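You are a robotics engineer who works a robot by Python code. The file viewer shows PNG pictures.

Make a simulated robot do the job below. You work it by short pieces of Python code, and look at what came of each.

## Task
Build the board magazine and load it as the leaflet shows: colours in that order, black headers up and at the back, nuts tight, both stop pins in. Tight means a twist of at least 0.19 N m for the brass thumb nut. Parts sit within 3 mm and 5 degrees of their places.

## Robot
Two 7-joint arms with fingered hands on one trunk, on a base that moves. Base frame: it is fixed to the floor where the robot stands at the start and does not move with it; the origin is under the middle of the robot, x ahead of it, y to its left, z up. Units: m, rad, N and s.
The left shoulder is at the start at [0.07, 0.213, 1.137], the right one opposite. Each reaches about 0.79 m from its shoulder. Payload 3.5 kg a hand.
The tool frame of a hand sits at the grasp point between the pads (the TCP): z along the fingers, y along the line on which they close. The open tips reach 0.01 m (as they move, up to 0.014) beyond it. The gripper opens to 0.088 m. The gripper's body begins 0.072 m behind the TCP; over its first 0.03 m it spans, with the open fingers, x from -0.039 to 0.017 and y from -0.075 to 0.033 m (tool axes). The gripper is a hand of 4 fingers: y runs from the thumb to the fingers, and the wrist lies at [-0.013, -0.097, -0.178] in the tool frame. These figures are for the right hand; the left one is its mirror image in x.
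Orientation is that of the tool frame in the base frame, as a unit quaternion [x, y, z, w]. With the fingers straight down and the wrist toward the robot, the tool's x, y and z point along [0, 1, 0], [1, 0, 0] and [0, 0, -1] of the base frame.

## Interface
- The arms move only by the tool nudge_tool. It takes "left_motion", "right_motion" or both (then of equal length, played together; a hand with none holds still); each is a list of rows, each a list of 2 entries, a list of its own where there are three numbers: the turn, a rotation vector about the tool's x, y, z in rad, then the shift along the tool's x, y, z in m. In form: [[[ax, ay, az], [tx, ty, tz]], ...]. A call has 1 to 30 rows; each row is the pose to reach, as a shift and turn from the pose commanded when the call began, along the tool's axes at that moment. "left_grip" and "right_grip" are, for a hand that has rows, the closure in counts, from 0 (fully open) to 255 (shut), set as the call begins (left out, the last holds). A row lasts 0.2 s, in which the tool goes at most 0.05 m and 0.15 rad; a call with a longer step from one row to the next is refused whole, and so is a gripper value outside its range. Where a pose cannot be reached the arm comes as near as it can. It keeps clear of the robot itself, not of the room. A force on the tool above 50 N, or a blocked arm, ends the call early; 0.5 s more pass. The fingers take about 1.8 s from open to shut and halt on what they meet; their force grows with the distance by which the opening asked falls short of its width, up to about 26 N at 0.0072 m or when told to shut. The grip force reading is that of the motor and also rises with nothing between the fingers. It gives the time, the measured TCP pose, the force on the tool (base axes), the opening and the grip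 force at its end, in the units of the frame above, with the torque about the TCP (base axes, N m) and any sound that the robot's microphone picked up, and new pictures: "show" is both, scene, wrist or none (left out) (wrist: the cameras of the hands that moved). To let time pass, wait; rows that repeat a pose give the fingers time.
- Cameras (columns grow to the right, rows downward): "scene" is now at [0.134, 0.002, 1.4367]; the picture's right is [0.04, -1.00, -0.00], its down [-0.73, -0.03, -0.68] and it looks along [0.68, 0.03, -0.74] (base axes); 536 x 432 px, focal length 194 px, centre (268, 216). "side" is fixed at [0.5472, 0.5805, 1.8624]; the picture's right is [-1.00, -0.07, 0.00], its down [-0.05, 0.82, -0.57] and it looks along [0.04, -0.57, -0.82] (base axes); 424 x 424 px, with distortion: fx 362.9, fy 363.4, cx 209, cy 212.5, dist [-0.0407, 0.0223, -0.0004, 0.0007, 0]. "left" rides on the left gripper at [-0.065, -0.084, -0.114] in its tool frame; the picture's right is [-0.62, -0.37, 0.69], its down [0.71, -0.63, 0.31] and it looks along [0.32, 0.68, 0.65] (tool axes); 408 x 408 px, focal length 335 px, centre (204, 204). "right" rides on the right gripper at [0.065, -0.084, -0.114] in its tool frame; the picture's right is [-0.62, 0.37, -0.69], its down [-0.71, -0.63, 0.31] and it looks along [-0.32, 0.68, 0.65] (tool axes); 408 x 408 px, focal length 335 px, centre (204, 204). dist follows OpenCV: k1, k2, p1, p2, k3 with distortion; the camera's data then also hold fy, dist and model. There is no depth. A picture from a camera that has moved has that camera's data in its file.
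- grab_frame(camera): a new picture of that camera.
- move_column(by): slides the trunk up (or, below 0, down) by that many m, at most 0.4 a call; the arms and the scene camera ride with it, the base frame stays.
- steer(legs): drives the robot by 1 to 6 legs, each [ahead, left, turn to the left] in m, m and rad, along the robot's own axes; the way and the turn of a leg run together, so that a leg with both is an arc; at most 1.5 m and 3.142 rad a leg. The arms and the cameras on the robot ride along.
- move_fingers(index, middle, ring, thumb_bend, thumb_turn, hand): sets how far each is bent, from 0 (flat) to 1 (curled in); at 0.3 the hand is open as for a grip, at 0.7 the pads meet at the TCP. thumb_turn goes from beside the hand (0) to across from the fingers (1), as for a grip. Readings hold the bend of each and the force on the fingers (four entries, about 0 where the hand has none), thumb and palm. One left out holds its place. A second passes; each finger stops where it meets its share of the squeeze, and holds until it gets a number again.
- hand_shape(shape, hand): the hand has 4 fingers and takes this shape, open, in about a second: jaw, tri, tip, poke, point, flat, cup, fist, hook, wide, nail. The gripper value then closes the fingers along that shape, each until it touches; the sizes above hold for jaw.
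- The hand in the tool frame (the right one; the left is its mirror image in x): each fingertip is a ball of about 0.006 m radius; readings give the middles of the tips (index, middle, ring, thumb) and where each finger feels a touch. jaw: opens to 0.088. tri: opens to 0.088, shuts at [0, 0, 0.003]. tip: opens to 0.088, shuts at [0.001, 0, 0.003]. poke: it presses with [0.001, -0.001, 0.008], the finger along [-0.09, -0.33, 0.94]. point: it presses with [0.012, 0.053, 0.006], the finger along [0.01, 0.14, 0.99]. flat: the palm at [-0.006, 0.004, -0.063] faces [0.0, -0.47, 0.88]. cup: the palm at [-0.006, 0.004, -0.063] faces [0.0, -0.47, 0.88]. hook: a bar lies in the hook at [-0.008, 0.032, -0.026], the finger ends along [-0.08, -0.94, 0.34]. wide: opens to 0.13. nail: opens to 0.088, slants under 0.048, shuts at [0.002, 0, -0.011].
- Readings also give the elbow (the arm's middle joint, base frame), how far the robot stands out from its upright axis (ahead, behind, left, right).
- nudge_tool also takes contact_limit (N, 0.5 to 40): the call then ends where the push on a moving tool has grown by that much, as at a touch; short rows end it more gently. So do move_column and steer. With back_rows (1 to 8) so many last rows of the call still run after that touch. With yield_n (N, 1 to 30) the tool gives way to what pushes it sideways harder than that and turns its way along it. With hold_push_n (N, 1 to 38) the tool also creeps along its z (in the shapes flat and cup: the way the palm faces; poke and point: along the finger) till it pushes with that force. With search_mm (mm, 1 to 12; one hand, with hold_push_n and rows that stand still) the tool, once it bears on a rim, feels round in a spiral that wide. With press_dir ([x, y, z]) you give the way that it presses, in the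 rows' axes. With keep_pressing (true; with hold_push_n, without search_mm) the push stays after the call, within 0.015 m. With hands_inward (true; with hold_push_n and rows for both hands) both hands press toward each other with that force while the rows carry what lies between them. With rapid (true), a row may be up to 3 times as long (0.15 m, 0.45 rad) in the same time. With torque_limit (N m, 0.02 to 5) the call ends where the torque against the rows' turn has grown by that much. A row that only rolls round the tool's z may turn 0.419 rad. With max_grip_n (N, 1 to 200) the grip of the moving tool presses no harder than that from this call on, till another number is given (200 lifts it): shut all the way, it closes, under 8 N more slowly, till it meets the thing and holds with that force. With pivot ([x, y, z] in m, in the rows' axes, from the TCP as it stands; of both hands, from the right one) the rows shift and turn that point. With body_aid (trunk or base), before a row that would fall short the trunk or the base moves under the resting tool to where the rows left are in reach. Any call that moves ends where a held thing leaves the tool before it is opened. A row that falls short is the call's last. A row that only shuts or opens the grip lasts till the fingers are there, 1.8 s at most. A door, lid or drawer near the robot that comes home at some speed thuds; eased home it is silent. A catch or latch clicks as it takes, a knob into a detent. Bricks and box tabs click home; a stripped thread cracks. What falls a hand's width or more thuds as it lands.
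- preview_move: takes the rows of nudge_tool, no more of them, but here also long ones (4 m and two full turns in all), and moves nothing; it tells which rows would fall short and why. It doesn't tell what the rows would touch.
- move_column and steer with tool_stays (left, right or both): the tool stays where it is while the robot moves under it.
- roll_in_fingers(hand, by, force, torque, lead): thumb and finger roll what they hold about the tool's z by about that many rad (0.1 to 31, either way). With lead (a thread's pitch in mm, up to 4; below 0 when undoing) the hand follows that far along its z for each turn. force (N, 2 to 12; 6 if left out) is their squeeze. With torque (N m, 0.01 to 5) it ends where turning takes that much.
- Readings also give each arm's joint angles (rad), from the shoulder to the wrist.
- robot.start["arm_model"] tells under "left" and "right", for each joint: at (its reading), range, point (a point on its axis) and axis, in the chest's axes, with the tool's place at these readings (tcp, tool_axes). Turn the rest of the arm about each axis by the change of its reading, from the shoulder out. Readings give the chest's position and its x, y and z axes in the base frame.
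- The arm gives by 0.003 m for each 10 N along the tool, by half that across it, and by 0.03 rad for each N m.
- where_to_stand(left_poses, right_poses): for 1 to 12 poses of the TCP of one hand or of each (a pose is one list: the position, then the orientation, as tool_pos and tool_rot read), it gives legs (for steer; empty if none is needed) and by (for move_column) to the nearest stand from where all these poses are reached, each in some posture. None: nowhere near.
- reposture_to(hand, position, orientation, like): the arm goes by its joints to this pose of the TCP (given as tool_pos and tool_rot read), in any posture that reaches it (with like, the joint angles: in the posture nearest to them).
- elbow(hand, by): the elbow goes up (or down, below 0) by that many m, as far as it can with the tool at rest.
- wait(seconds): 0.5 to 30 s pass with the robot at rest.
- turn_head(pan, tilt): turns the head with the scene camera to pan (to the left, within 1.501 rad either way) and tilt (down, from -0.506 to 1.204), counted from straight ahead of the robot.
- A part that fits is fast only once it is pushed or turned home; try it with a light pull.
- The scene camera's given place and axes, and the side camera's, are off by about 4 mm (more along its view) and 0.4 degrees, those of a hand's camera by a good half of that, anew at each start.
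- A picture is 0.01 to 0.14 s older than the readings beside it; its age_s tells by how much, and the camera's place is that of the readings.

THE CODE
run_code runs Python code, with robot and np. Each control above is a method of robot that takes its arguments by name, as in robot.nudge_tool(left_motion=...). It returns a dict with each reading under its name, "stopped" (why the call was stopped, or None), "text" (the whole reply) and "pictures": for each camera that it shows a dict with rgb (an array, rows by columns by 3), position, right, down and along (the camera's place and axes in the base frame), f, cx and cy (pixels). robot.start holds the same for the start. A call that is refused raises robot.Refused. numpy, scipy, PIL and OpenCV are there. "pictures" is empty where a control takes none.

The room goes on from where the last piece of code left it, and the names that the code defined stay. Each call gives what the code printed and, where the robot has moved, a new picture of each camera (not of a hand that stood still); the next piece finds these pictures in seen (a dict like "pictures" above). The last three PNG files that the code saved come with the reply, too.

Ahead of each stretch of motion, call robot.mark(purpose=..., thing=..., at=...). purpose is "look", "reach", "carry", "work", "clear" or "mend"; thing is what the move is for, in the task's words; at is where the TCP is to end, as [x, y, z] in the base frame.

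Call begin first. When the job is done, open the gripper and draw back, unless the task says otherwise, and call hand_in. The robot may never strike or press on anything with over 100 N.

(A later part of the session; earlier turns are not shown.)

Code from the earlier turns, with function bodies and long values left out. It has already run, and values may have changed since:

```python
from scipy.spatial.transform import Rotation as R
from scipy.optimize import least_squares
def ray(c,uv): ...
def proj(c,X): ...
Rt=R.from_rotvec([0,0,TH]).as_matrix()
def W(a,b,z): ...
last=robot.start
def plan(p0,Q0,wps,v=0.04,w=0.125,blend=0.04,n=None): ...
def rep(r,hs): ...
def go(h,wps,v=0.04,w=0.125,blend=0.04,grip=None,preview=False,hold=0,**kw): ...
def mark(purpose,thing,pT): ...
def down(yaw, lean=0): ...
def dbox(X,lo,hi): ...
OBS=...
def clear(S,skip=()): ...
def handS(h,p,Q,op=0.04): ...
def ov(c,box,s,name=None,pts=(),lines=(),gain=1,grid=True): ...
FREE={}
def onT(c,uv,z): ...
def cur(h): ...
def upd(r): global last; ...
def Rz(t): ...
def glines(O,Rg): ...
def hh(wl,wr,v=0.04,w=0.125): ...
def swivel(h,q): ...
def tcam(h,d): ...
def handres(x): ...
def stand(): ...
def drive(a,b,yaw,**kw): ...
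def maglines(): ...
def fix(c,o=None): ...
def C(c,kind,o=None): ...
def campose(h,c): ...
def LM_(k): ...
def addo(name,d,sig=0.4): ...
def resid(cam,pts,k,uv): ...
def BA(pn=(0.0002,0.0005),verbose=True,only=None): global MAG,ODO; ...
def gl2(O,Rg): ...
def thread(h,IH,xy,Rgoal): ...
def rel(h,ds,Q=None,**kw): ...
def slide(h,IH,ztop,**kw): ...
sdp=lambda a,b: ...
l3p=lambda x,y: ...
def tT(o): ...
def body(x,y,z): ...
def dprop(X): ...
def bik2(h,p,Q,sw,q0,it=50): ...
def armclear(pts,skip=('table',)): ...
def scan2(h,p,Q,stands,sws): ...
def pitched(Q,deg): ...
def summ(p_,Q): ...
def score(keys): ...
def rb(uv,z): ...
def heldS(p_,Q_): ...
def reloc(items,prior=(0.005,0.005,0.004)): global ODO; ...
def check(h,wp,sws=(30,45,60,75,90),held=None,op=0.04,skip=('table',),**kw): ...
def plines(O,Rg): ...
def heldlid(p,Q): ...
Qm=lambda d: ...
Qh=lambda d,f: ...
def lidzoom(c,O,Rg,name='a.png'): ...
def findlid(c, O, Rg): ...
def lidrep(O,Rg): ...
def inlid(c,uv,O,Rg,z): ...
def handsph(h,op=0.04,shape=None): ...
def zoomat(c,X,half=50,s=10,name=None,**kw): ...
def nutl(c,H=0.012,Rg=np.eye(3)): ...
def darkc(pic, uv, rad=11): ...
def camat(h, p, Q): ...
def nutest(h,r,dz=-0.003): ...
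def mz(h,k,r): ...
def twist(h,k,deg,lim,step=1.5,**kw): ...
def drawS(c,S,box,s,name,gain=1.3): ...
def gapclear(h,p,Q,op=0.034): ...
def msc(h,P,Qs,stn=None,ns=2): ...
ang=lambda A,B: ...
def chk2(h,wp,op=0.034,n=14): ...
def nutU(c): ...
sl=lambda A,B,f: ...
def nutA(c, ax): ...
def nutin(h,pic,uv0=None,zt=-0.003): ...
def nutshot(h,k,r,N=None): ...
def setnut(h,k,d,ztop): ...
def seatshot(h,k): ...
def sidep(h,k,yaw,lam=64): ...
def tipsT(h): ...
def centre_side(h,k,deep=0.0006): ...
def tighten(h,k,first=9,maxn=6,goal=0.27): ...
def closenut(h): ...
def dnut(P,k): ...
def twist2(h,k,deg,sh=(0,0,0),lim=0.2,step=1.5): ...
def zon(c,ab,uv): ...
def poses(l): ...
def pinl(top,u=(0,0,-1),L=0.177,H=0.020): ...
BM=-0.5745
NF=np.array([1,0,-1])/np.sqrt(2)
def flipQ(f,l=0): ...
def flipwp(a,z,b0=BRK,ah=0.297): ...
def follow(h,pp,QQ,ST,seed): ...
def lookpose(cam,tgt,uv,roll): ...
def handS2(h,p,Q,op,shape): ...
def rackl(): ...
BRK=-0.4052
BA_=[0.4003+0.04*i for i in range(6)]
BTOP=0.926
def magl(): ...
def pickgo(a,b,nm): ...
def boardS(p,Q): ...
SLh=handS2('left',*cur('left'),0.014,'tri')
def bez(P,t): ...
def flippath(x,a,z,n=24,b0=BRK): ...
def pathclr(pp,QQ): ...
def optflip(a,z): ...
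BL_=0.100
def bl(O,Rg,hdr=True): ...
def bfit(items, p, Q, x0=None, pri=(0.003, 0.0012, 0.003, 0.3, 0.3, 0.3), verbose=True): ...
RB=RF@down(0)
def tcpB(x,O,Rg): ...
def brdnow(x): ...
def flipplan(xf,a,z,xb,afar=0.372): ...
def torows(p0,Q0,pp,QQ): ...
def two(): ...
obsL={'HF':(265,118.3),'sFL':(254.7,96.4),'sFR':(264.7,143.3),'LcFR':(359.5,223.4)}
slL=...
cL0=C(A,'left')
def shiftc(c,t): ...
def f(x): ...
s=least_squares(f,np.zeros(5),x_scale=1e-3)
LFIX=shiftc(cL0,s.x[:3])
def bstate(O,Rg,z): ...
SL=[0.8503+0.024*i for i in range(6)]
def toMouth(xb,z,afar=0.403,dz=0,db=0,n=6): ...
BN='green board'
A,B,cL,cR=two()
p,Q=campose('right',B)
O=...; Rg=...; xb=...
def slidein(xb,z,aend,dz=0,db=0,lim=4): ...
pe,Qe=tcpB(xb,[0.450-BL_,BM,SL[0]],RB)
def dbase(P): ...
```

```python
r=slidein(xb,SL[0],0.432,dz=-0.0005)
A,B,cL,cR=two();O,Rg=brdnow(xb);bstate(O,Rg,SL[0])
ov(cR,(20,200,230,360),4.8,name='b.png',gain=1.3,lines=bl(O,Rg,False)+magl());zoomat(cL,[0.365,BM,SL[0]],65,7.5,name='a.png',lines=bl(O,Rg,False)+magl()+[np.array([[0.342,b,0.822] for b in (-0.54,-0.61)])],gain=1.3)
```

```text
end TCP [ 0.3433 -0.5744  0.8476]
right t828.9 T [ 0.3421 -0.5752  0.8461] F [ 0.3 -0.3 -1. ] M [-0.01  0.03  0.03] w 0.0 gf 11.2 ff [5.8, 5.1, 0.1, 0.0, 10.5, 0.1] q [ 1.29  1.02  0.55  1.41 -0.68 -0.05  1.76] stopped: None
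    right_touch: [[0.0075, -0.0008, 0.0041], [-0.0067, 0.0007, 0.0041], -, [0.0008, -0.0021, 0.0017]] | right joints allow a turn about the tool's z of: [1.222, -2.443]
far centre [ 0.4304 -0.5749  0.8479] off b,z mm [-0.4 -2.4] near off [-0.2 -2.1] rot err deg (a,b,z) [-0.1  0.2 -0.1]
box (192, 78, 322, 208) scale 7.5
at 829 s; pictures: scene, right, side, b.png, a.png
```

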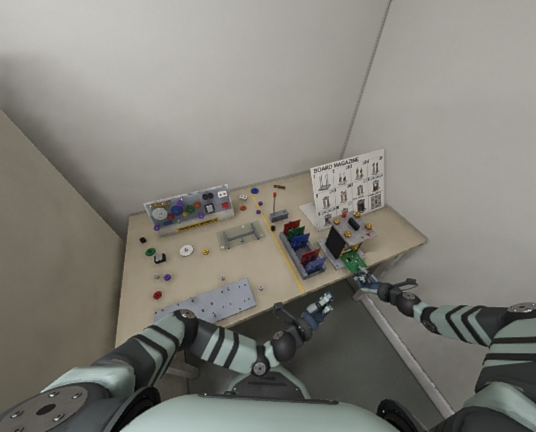

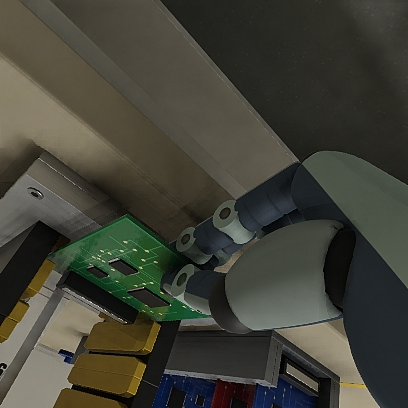

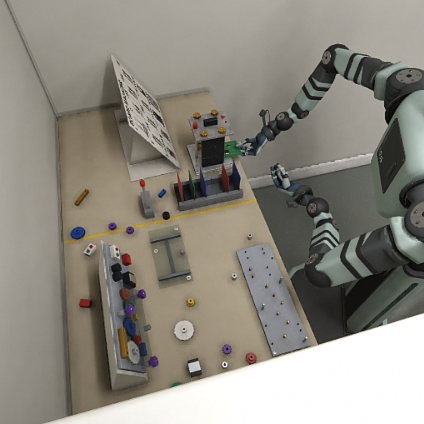

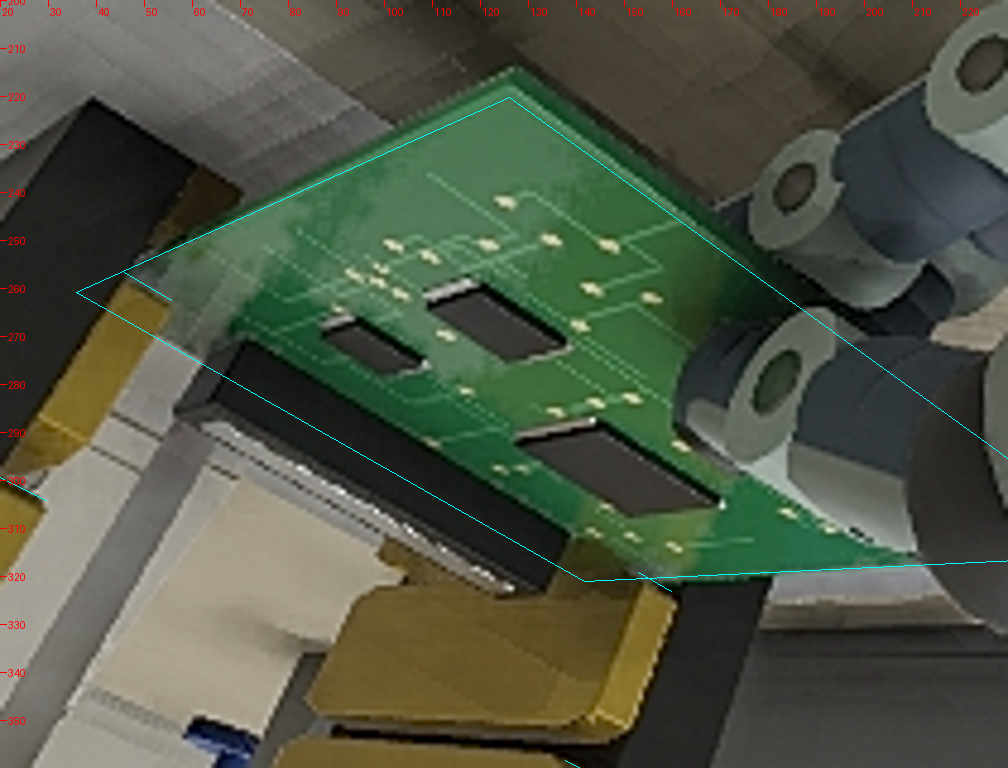

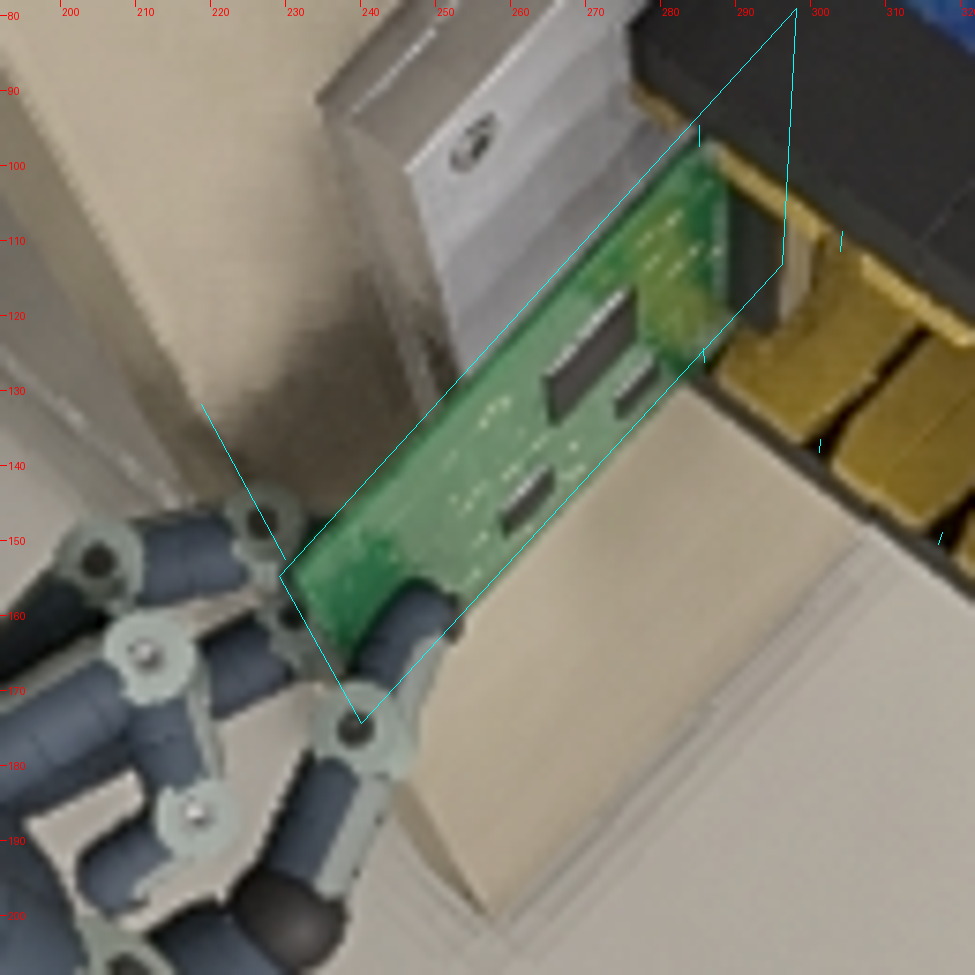

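```python
def onb(c,uv,b):
    o,d=ray(c,uv);o=Rt.T@o;d=Rt.T@d;return o+d*(b-o[1])/d[1]
p,Q=cur('right');print(p)
for nm,uv,b in (('DIP mid',(227.3,147.5),-0.561),('PIP mid',(204.8,153.2),-0.56),('thumb IP',(239.3,175),-0.567),('thumb MCP',(230,200),-0.572),('thumb tip',(248,160.5),-0.574),('ring PIP',(211.5,165.3),-0.546),('ring DIP',(218,186.3),-0.548)):
    X=onb(cL,uv,b);print(nm,np.round(X,4),np.round(Q.T@(X-p)*1000,1))
print(last['right_bend'],last['right_fingertips'])
```

```text
[ 0.3417 -0.5746  0.846 ]
DIP mid [ 0.3382 -0.561   0.8327] [-11.   15.4  -4.2]
PIP mid [ 0.3174 -0.56    0.8182] [ -9.4  28.8 -25.7]
thumb IP [ 0.3249 -0.567   0.8619] [-10.4 -15.1 -16.1]
thumb MCP [ 0.2983 -0.572   0.8719] [ -7.4 -27.1 -42.2]
thumb tip [ 0.3437 -0.574   0.8561] [-2.5 -9.7  2.5]
ring PIP [ 0.3117 -0.546   0.8385] [-26.9  11.1 -30.5]
ring DIP [ 0.3001 -0.548   0.8586] [-28.6  -9.5 -41.1]
[0.68, 0.7, 1.0, 0.7, 1.0] [[0.0078, 0.0026, 0.0033], [-0.0068, 0.0054, 0.0031], [-0.0211, -0.0047, -0.0549], [-0.0003, -0.0058, 0.0025]]
at 829 s; pictures: none, as the robot has not moved
```

```python
def fmid(h='right'):
    p,Q=cur(h);t=np.array(last[h+'_fingertips']);return p+Q@((t[0]+t[1])/2)
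def Rb_(deg): return R.from_rotvec([0,np.radians(deg),0]).as_matrix()
def byball(steps,h='right',**kw):
    # steps: (ball position, pitch in deg) rows, from the present pose
    p,Q=cur(h);m=fmid(h);pp=[np.array(x)+Rb_(d)@(p-m) for x,d in steps];QQ=[Rb_(d)@Q for x,d in steps]
    if kw.pop('preview',False): print(robot.preview_move(**{h+'_motion':torows(p,Q,pp,QQ)})['text']);return pp,QQ
    r=upd(robot.nudge_tool(**{h+'_motion':torows(p,Q,pp,QQ)},**kw));rep(r,[h]);print('ball',fmid(h));return r
m=fmid();print(m)
st=[(m+[0,0,0.0005],3),(m+[0,0,0.001],9),(m+[0.001,0,0.001],16),(m+[0.004,0,0.001],23),(m+[0.009,0,0.001],28),(m+[0.015,0,0.001],30),(m+[0.020,0,0.001],30),(m+[0.022,0,0.001],30)]
pp,QQ=byball(st,preview=True)
pe=pp[-1]+[0.03,0,0.01];print(clear(handS('right',pe,QQ[-1],0.02)[-30:],('mag',)),OBS['lid'](handS('right',pe,QQ[-1],0.02)[:,:3]).min())
mark('carry',BN,pp[-1])
r=upd(robot.move_fingers(thumb_bend=0.6,hand='right'));rep(r,['right']);print(r['right_fingertips'],fmid())
A,B,cL,cR=two();zoomat(cL,[0.365,BM,SL[0]],65,7.5,name='a.png',lines=magl(),gain=1.3)
```

```text
[ 0.3451 -0.5744  0.8421]
every row is in reach
right fingertips at the last pose, as now bent (base frame): [[0.537, -0.432, 0.845], [0.531, -0.418, 0.845], [0.483, -0.421, 0.881], [0.537, -0.426, 0.854]]
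(np.float64(0.033), 'lid') 0.05858609688538404
right t830.1 T [ 0.3419 -0.5753  0.8462] F [-0.3 -0.1 -1. ] M [0.01 0.02 0.04] w 0.0059 gf 0.3 ff [0.2, 0.0, 0.0, 0.0, 0.0, 0.0] q [ 1.29  1.02  0.55  1.41 -0.68 -0.05  1.76] stopped: None
    left_mean force: [-0.12, 0.01, 0.1] | right_mean force: [0.2, -0.05, -0.14]
[[0.0067, 0.0009, 0.003], [-0.0068, 0.0054, 0.0031], [-0.0211, -0.0047, -0.0549], [-0.0006, -0.0184, 0.0019]] [ 0.3447 -0.574   0.8431]
box (192, 78, 322, 208) scale 7.5
at 830 s; pictures: scene, right, side, a.png
```

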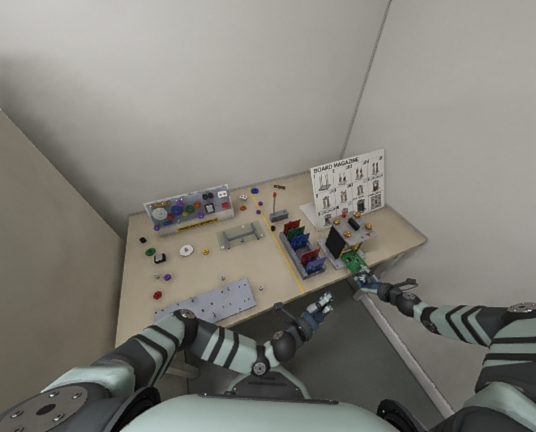

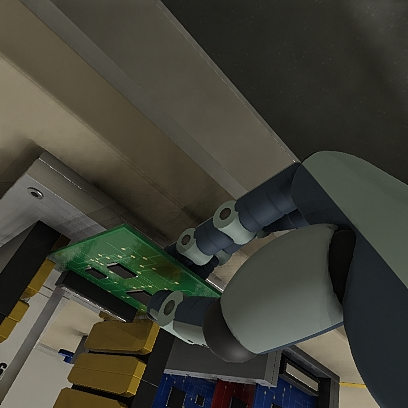

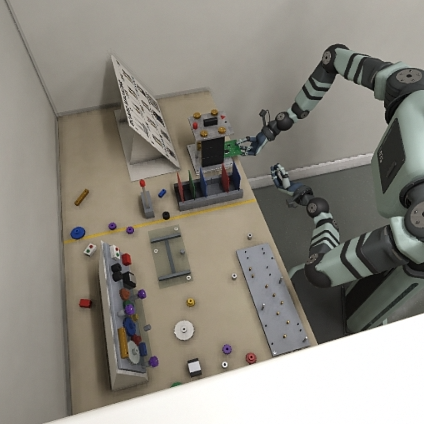

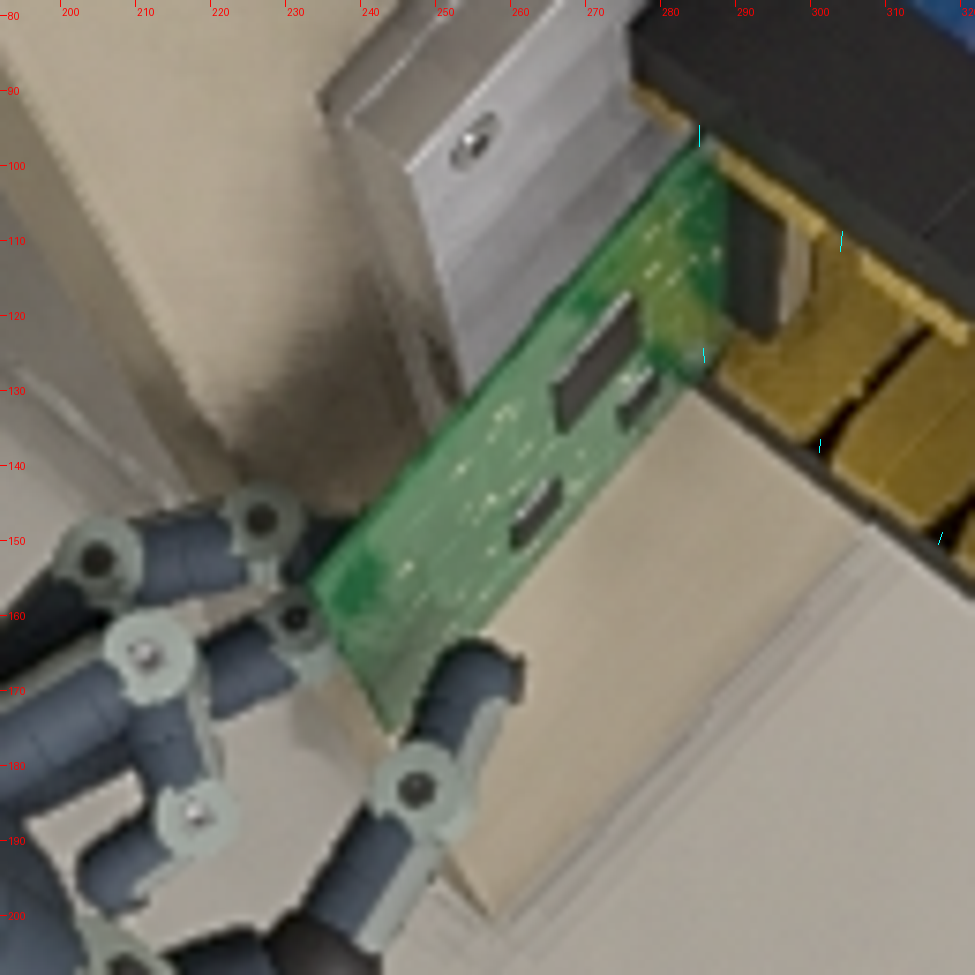

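```python
m=fmid()
st=[(m+[0,0,-0.0003],3),(m+[0,0,-0.0005],9),(m+[0.001,0,-0.001],16),(m+[0.004,0,-0.001],23),(m+[0.009,0,-0.001],28),(m+[0.015,0,-0.001],30),(m+[0.019,0,-0.001],30),(m+[0.021,0,-0.001],30)]
r=byball(st)
A,B,cL,cR=two();zoomat(cL,[0.375,BM,SL[0]],60,8,name='a.png',lines=magl(),gain=1.3,pts=[fmid()]);ov(cR,(20,180,250,360),4.4,name='b.png',gain=1.3,lines=magl())
```

```text
right t832.0 T [ 0.3655 -0.5739  0.846 ] F [-0.1  0.  -0.5] M [ 0.02 -0.02  0.  ] w 0.0061 gf 0.5 ff [0.6, 0.0, 0.0, 0.0, 0.1, 0.0] q [ 1.72  0.85  0.44  1.49  0.07 -0.14  2.02] stopped: None
    right_touch: [[0.0064, 0.0003, -0.0091], -, -, -] | right joints allow a turn about the tool's z of: [2.269, -6.283]
ball [ 0.366  -0.574   0.8414]
box (204, 76, 324, 196) scale 8
at 832 s; pictures: scene, right, side, a.png, b.png
```

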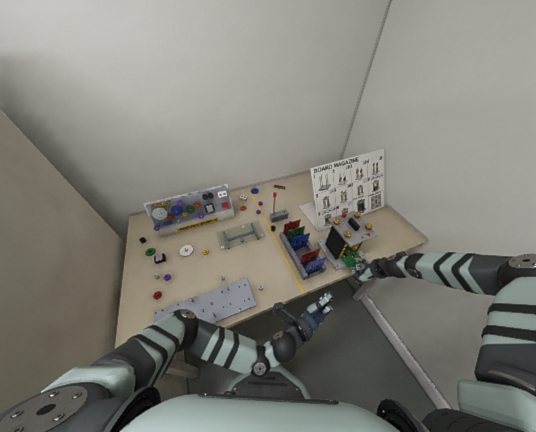

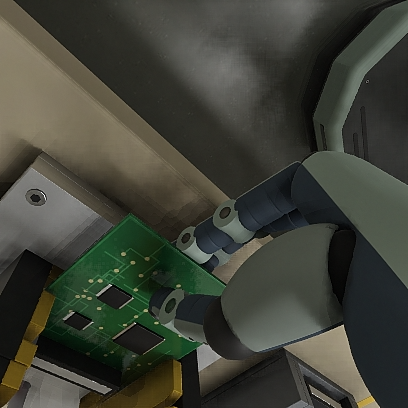

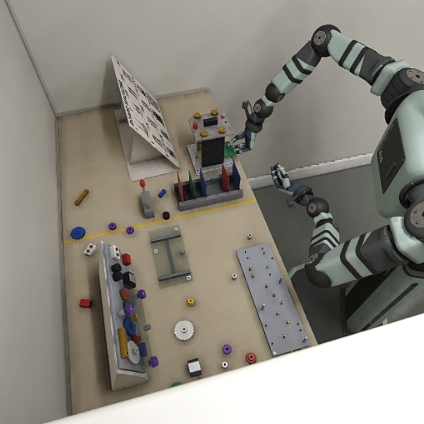

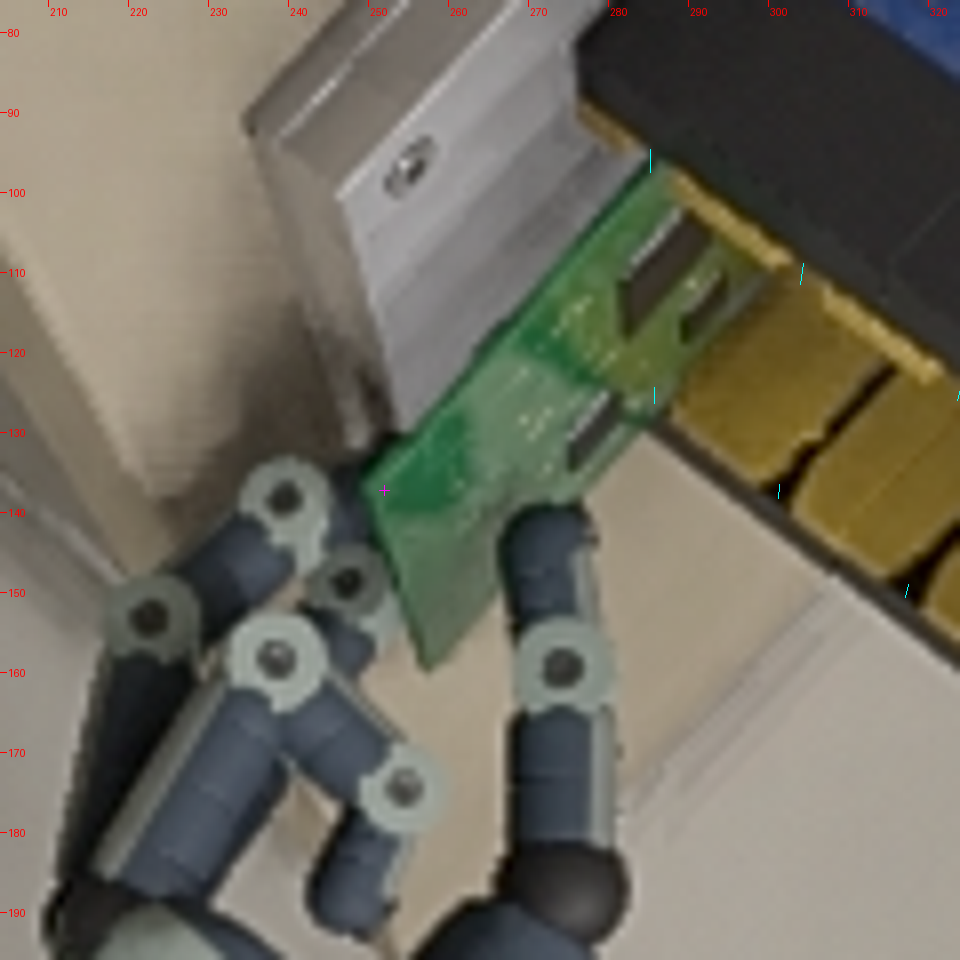

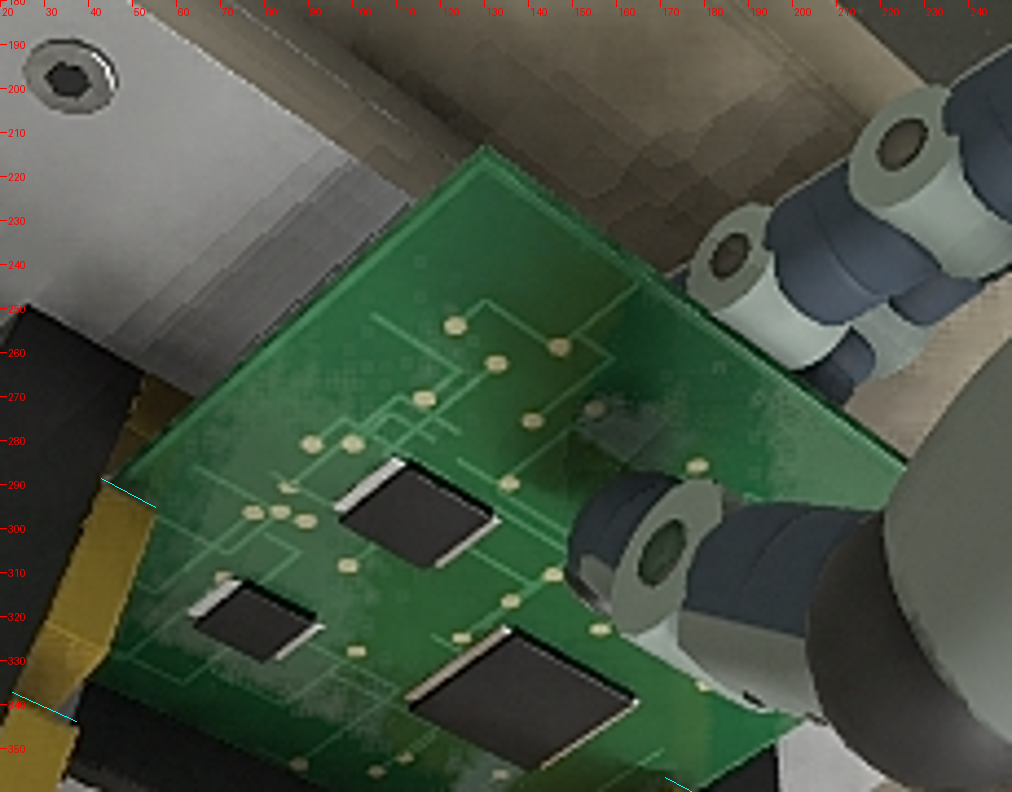

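```python
X1=onT(cR,(130.5,217),0.851);print('near corner',X1)
m=fmid();ae=X1[0]
st=[(m+[0,0,-0.002],0),(m+[-0.001,0,-0.0038],0),(m+[-0.006,0,-0.004],0),(m+[-0.014,0,-0.004],0),([ae-0.012,BM,m[2]-0.002],0),([ae-0.014,BM,0.845],0),([ae-0.013,BM,0.8505],0),([ae-0.012,BM,0.851],0)]
mark('reach',BN,[ae-0.012,BM,0.854])
r=byball(st)
A,B,cL,cR=two();zoomat(cL,[0.375,BM,SL[0]],60,8,name='a.png',lines=magl(),gain=1.3,pts=[fmid()]);ov(cR,(20,180,250,360),4.4,name='b.png',gain=1.3,lines=magl())
```

```text
near corner [ 0.3566 -0.6132  0.851 ]
right t834.0 T [ 0.3438 -0.5763  0.8563] F [ 0.8  0.2 -0.4] M [-0.02 -0.03  0.  ] w 0.0052 gf 0.0 ff [0.1, 0.0, 0.1, 0.1, 0.0, 0.0] q [ 1.79  0.92  0.39  1.58  0.09 -0.12  1.98] stopped: None
    right joints allow a turn about the tool's z of: [2.269, -4.014]
ball [ 0.3452 -0.5742  0.8516]
box (204, 76, 324, 196) scale 8
at 834 s; pictures: scene, right, side, a.png, b.png
```

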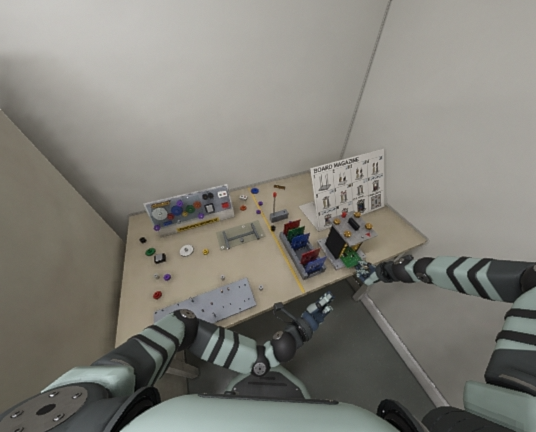

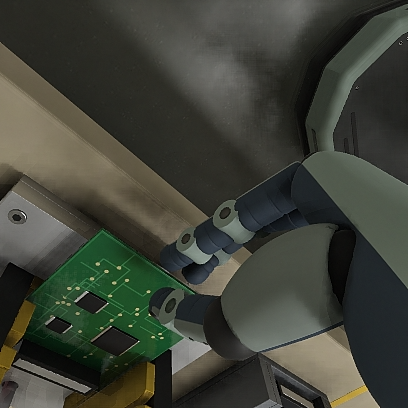

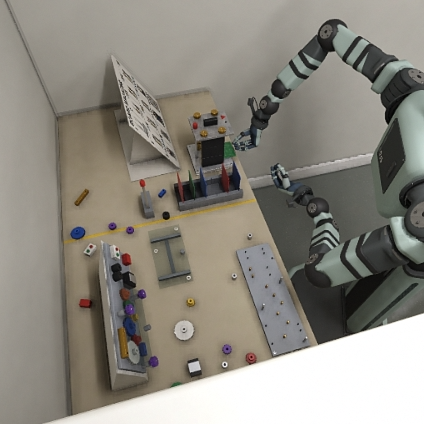

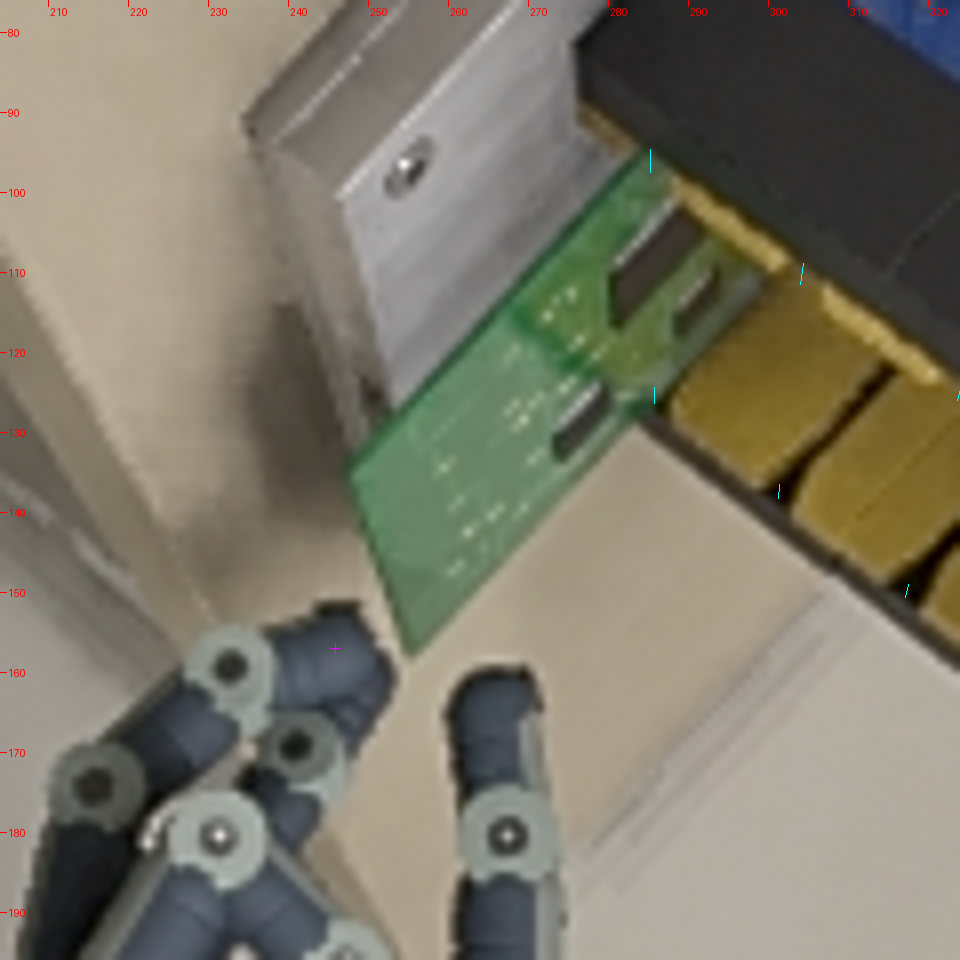

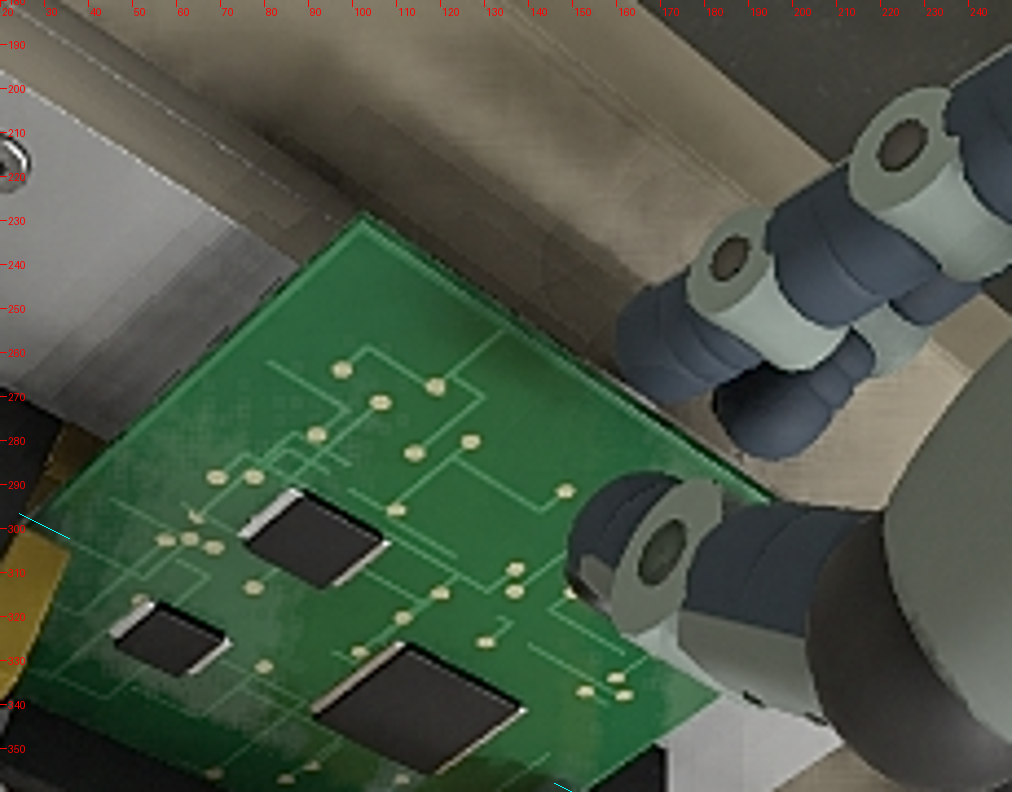

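```python
print(onb(cL,(232.7,159),-0.561),onb(cL,(247.3,135.3),BM+0.04),onb(cL,(255.7,157.8),BM-0.04))
m=fmid()
As=np.r_[np.arange(m[0]+0.004,0.388,0.005),np.arange(0.389,0.3985,0.0015)]
st=[([a,BM,np.interp(a,[0.35,0.38],[0.8497,0.8512])],min(4,(i+1)*0.7)) for i,a in enumerate(As)]
mark('work',BN,[0.393,BM,0.855])
r=byball(st,contact_limit=2.5)
A,B,cL,cR=two();Oh=np.array([0.3995,BM,SL[0]])
zoomat(cL,[0.385,BM,SL[0]],50,9.5,name='a.png',lines=magl()+bl(Oh,RB,False),gain=1.3,pts=[fmid()]);ov(cR,(20,180,250,360),4.4,name='b.png',gain=1.3,lines=magl()+bl(Oh,RB,False))
```

```text
[ 0.3326 -0.561   0.8461] [ 0.3568 -0.5345  0.8493] [ 0.3579 -0.6145  0.8494]
right t837.8 T [ 0.395  -0.5751  0.8561] F [-1.6 -0.3  0. ] M [ 0.01  0.02 -0.02] w 0.005 gf 0.6 ff [0.7, 0.3, 0.1, 0.0, 0.1, 0.0] q [ 1.73  0.74  0.47  1.4   0.17 -0.22  2.1 ] stopped: stopped in row 15 (right hand): the force on the tool changed by as much as was asked; the commanded pose now lies on the row's line, as far along as the tool got
    right_touch: [[0.0071, 0.0041, 0.0088], [-0.0069, 0.0058, 0.0093], -, -] | right joints allow a turn about the tool's z of: [2.269, -6.283] | stopped in row 15 (right hand): the force on the tool changed by as much as was asked; the commanded pose now lies on the row's line, as far along as the tool got
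ball [ 0.3963 -0.5737  0.8519]
box (220, 80, 320, 180) scale 9.5
at 838 s; pictures: scene, right, side, a.png, b.png
```

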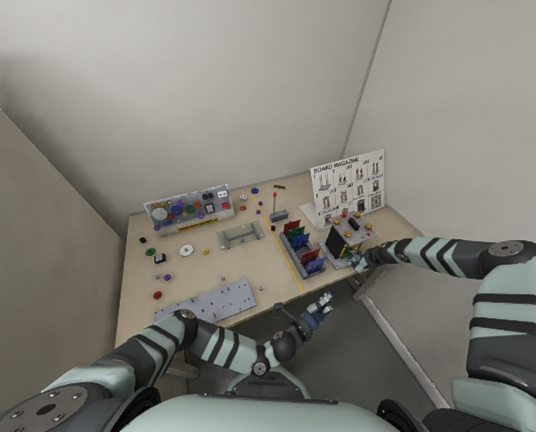

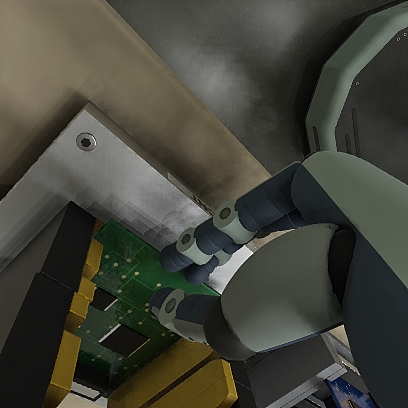

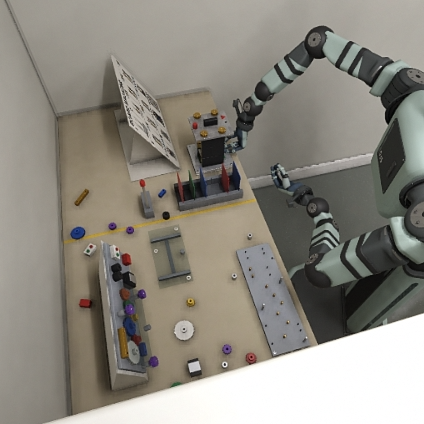

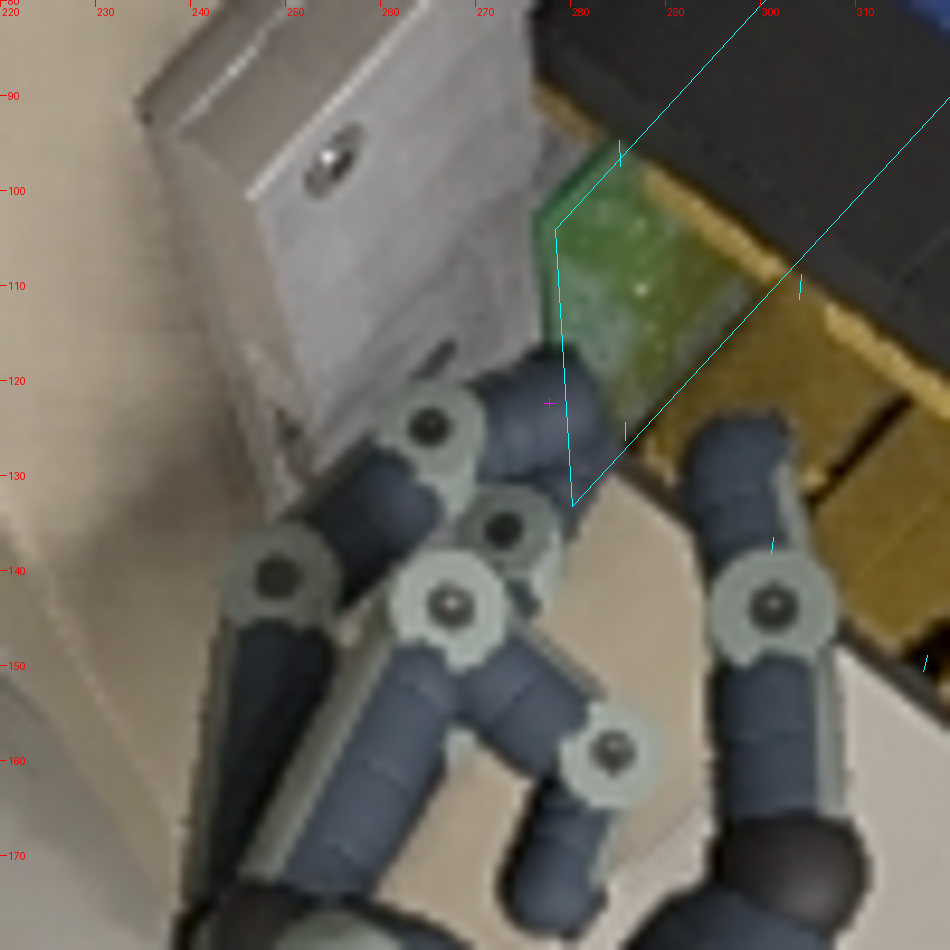

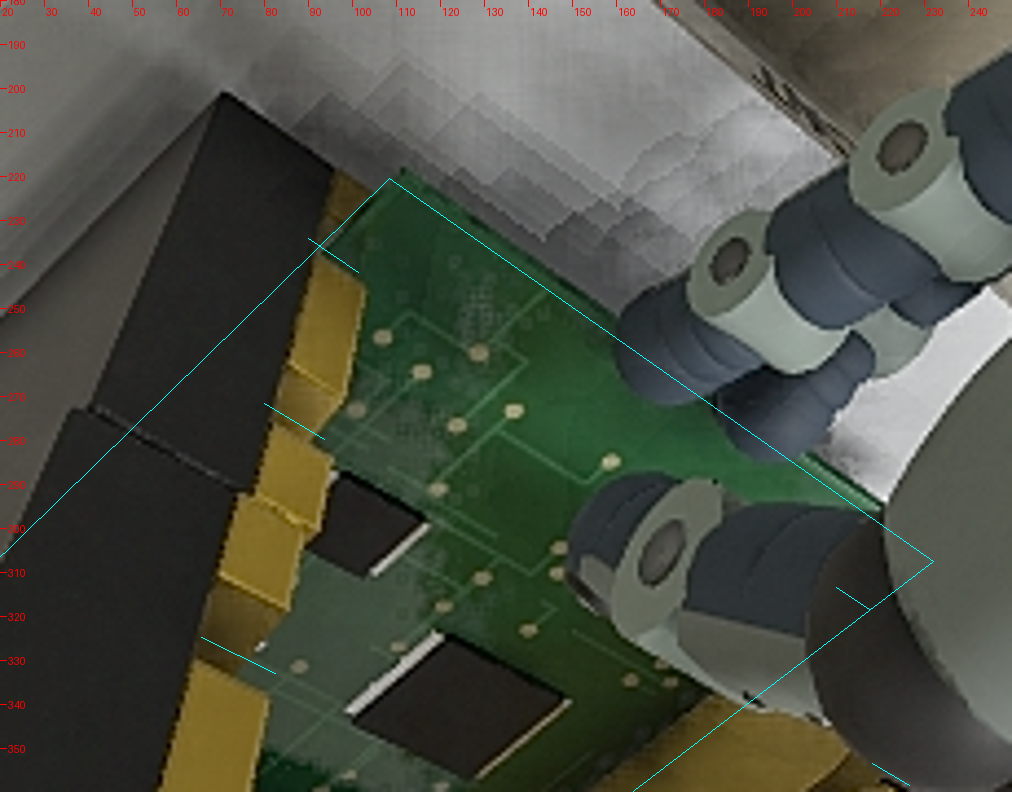

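```python
def retplan(a,n=40,back=0.085,zend=0.947):
    p,Q=cur('right');t=np.linspace(0,1,n)
    P=np.array([[*p,1],[p[0]-back,p[1]-0.0,p[2]+0.005,1],[0.275,-0.52,max(p[2]+0.06,0.97),0.7],[0.33,-0.42,1.03,0.25],[a,BRK,1.02,0],[a,BRK,zend,0]]);Y=bez(P,t)
    dq=R.from_matrix(Q@flipQ(1).T).as_rotvec()
    QQ=R.from_rotvec(dq*(Y[:,3:]**1.5)).as_matrix()@R.from_rotvec(NF*np.pi*Y[:,3:]).as_matrix()@down(0)
    return list(zip(Y[1:,:3],QQ[1:]))
def handclr(pp,QQ,op=0.024):
    S=handsph('right',op,'tri');X=pp[:,None]+np.einsum('nij,kj->nki',QQ,S[:,:3]);rr=S[:,3]
    D={k:(OBS[k](X.reshape(-1,3)).reshape(X.shape[:2])-rr).min(1) for k in ('rack','mag','lid','handle','rodFL','table')}
    D['left']=(np.linalg.norm(X[:,:,None]-SLh[None,None,:,:3],axis=-1)-rr[:,None]-SLh[:,3]).min((1,2))
    for k,v in D.items():
        if v.min()<0.04: print(k,np.round(v*1000).astype(int))
wp=retplan(BA_[1]);pp,QQ=plan(*cur('right'),wp,v=0.04,w=0.14,blend=0.001);print(len(pp));handclr(pp,QQ);go('right',wp,v=0.04,w=0.14,blend=0.001,preview=True)
```

```text
27
rack [82 93 94 93 92 92 92 88 84 82 80 77 71 66 61 58 55 53 52 52 53 55 55 52 45 25  8]
mag [ 1 26 44 56 67 72 76 78 81 79 76 73 67 58 49 41 37 38 37 41 43 47 55 63 70 74 75]
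lid [43 63 65 67 67 63 60 57 55 55 56 52 41 29 18  9 10 11 19 21 29 39 47 55 62 66 68]
rodFL [78 95 97 97 93 91 89 87 86 86 86 82 71 60 49 39 33 31 31 32 33 37 45 54 65 75 73]
table [ 11  23  36  49  60  70  79  87  94 101 108 114 120 125 131 137 143 148 152 156 159 161 161 158 151 131 114]
27 rows; every row is in reach
right fingertips at the last pose, as now bent (base frame): [[0.548, -0.236, 0.944], [0.556, -0.248, 0.944], [0.552, -0.264, 1.002], [0.533, -0.248, 0.945]]
at 838 s; pictures: scene, side
```

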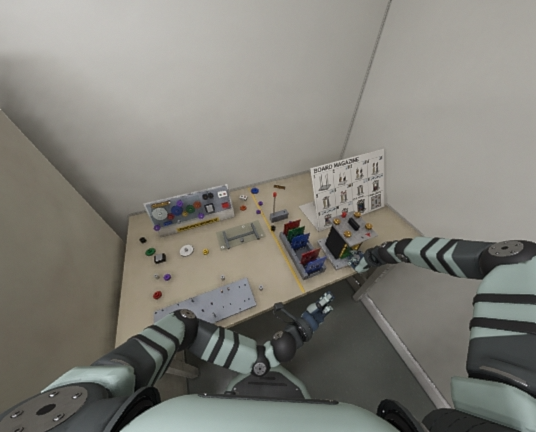

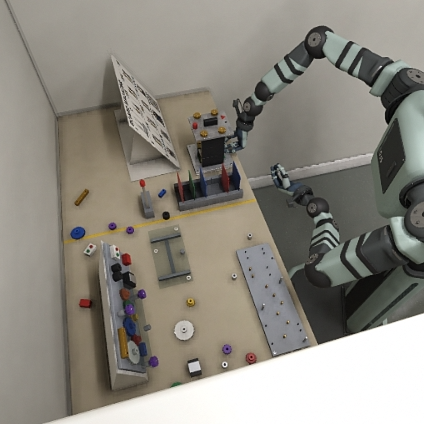

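```python
def retplan(a,n=40,back=0.085,zend=0.949):
    p,Q=cur('right');t=np.linspace(0,1,n)
    P=np.array([[*p,1],[p[0]-back,p[1]-0.0,p[2]+0.005,1],[0.245,-0.50,max(p[2]+0.06,0.97),0.7],[0.31,-0.39,1.04,0.25],[a,BRK,1.03,0],[a,BRK,zend,0]]);Y=bez(P,t)
    dq=R.from_matrix(Q@flipQ(1).T).as_rotvec()
    QQ=R.from_rotvec(dq*(Y[:,3:]**1.5)).as_matrix()@R.from_rotvec(NF*np.pi*Y[:,3:]).as_matrix()@down(0)
    return list(zip(Y[1:,:3],QQ[1:]))
wp=retplan(BA_[1]);pp,QQ=plan(*cur('right'),wp,v=0.04,w=0.135,blend=0.001);print(len(pp));handclr(pp,QQ);go('right',wp,v=0.04,w=0.135,blend=0.001,preview=True)
```

```text
28
rack [81 92 92 92 93 93 93 90 89 88 87 82 77 73 69 66 64 63 61 60 60 61 62 62 58 49 27 10]
mag [ 1 27 47 61 73 82 87 91 96 96 94 92 87 79 71 64 59 58 58 58 61 60 62 68 73 76 75 75]
lid [43 64 68 72 73 71 69 68 69 71 74 68 59 49 39 32 30 33 33 38 39 45 53 60 65 68 67 68]
table [ 11  23  37  50  62  73  83  92 100 107 113 119 124 130 135 140 145 151 156 160 164 167 168 168 164 155 133 116]
28 rows; every row is in reach
right fingertips at the last pose, as now bent (base frame): [[0.547, -0.236, 0.946], [0.556, -0.248, 0.946], [0.552, -0.264, 1.004], [0.533, -0.248, 0.947]]
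at 838 s; pictures: scene, side
```

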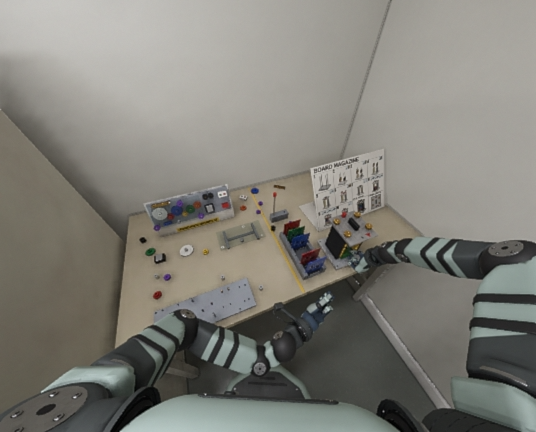

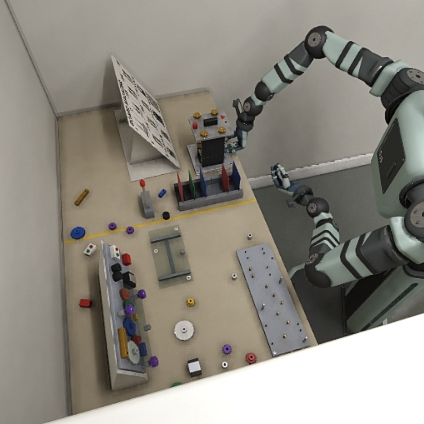

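```python
BN='red board';mark('reach',BN,wp[-1][0])
r=go('right',wp,v=0.036,w=0.135,blend=0.001)
def rackl(idx=range(6)): return [np.array([[BA_[i],BRK-0.04,BTOP],[BA_[i],BRK+0.04,BTOP]]) for i in idx]
A,B,cL,cR=two();ov(cR,(60,190,230,340),6,name='b.png',lines=rackl(),gain=1.2)
zoomat(cL,[0.40,BM,SL[0]+0.01],36,12,name='a.png',lines=bl(Oh,RB,False),gain=1.3)
```

```text
right t844.4 T [ 0.443  -0.4064  0.949 ] F [-0.8  0.4  0. ] M [0.02 0.02 0.  ] w 0.0052 gf 0.1 ff [0.0, 0.1, 0.0, 0.0, 0.0, 0.1] q [ 2.14  0.18  0.16  1.82 -0.09  0.24 -0.56] stopped: None
    right joints allow a turn about the tool's z of: [2.094, -3.84]
    err mm [ 1.6 -1.8  0.1] deg [-0.15  0.23  0.17]
box (250, 89, 322, 161) scale 12
at 844 s; pictures: scene, right, side, b.png, a.png
```

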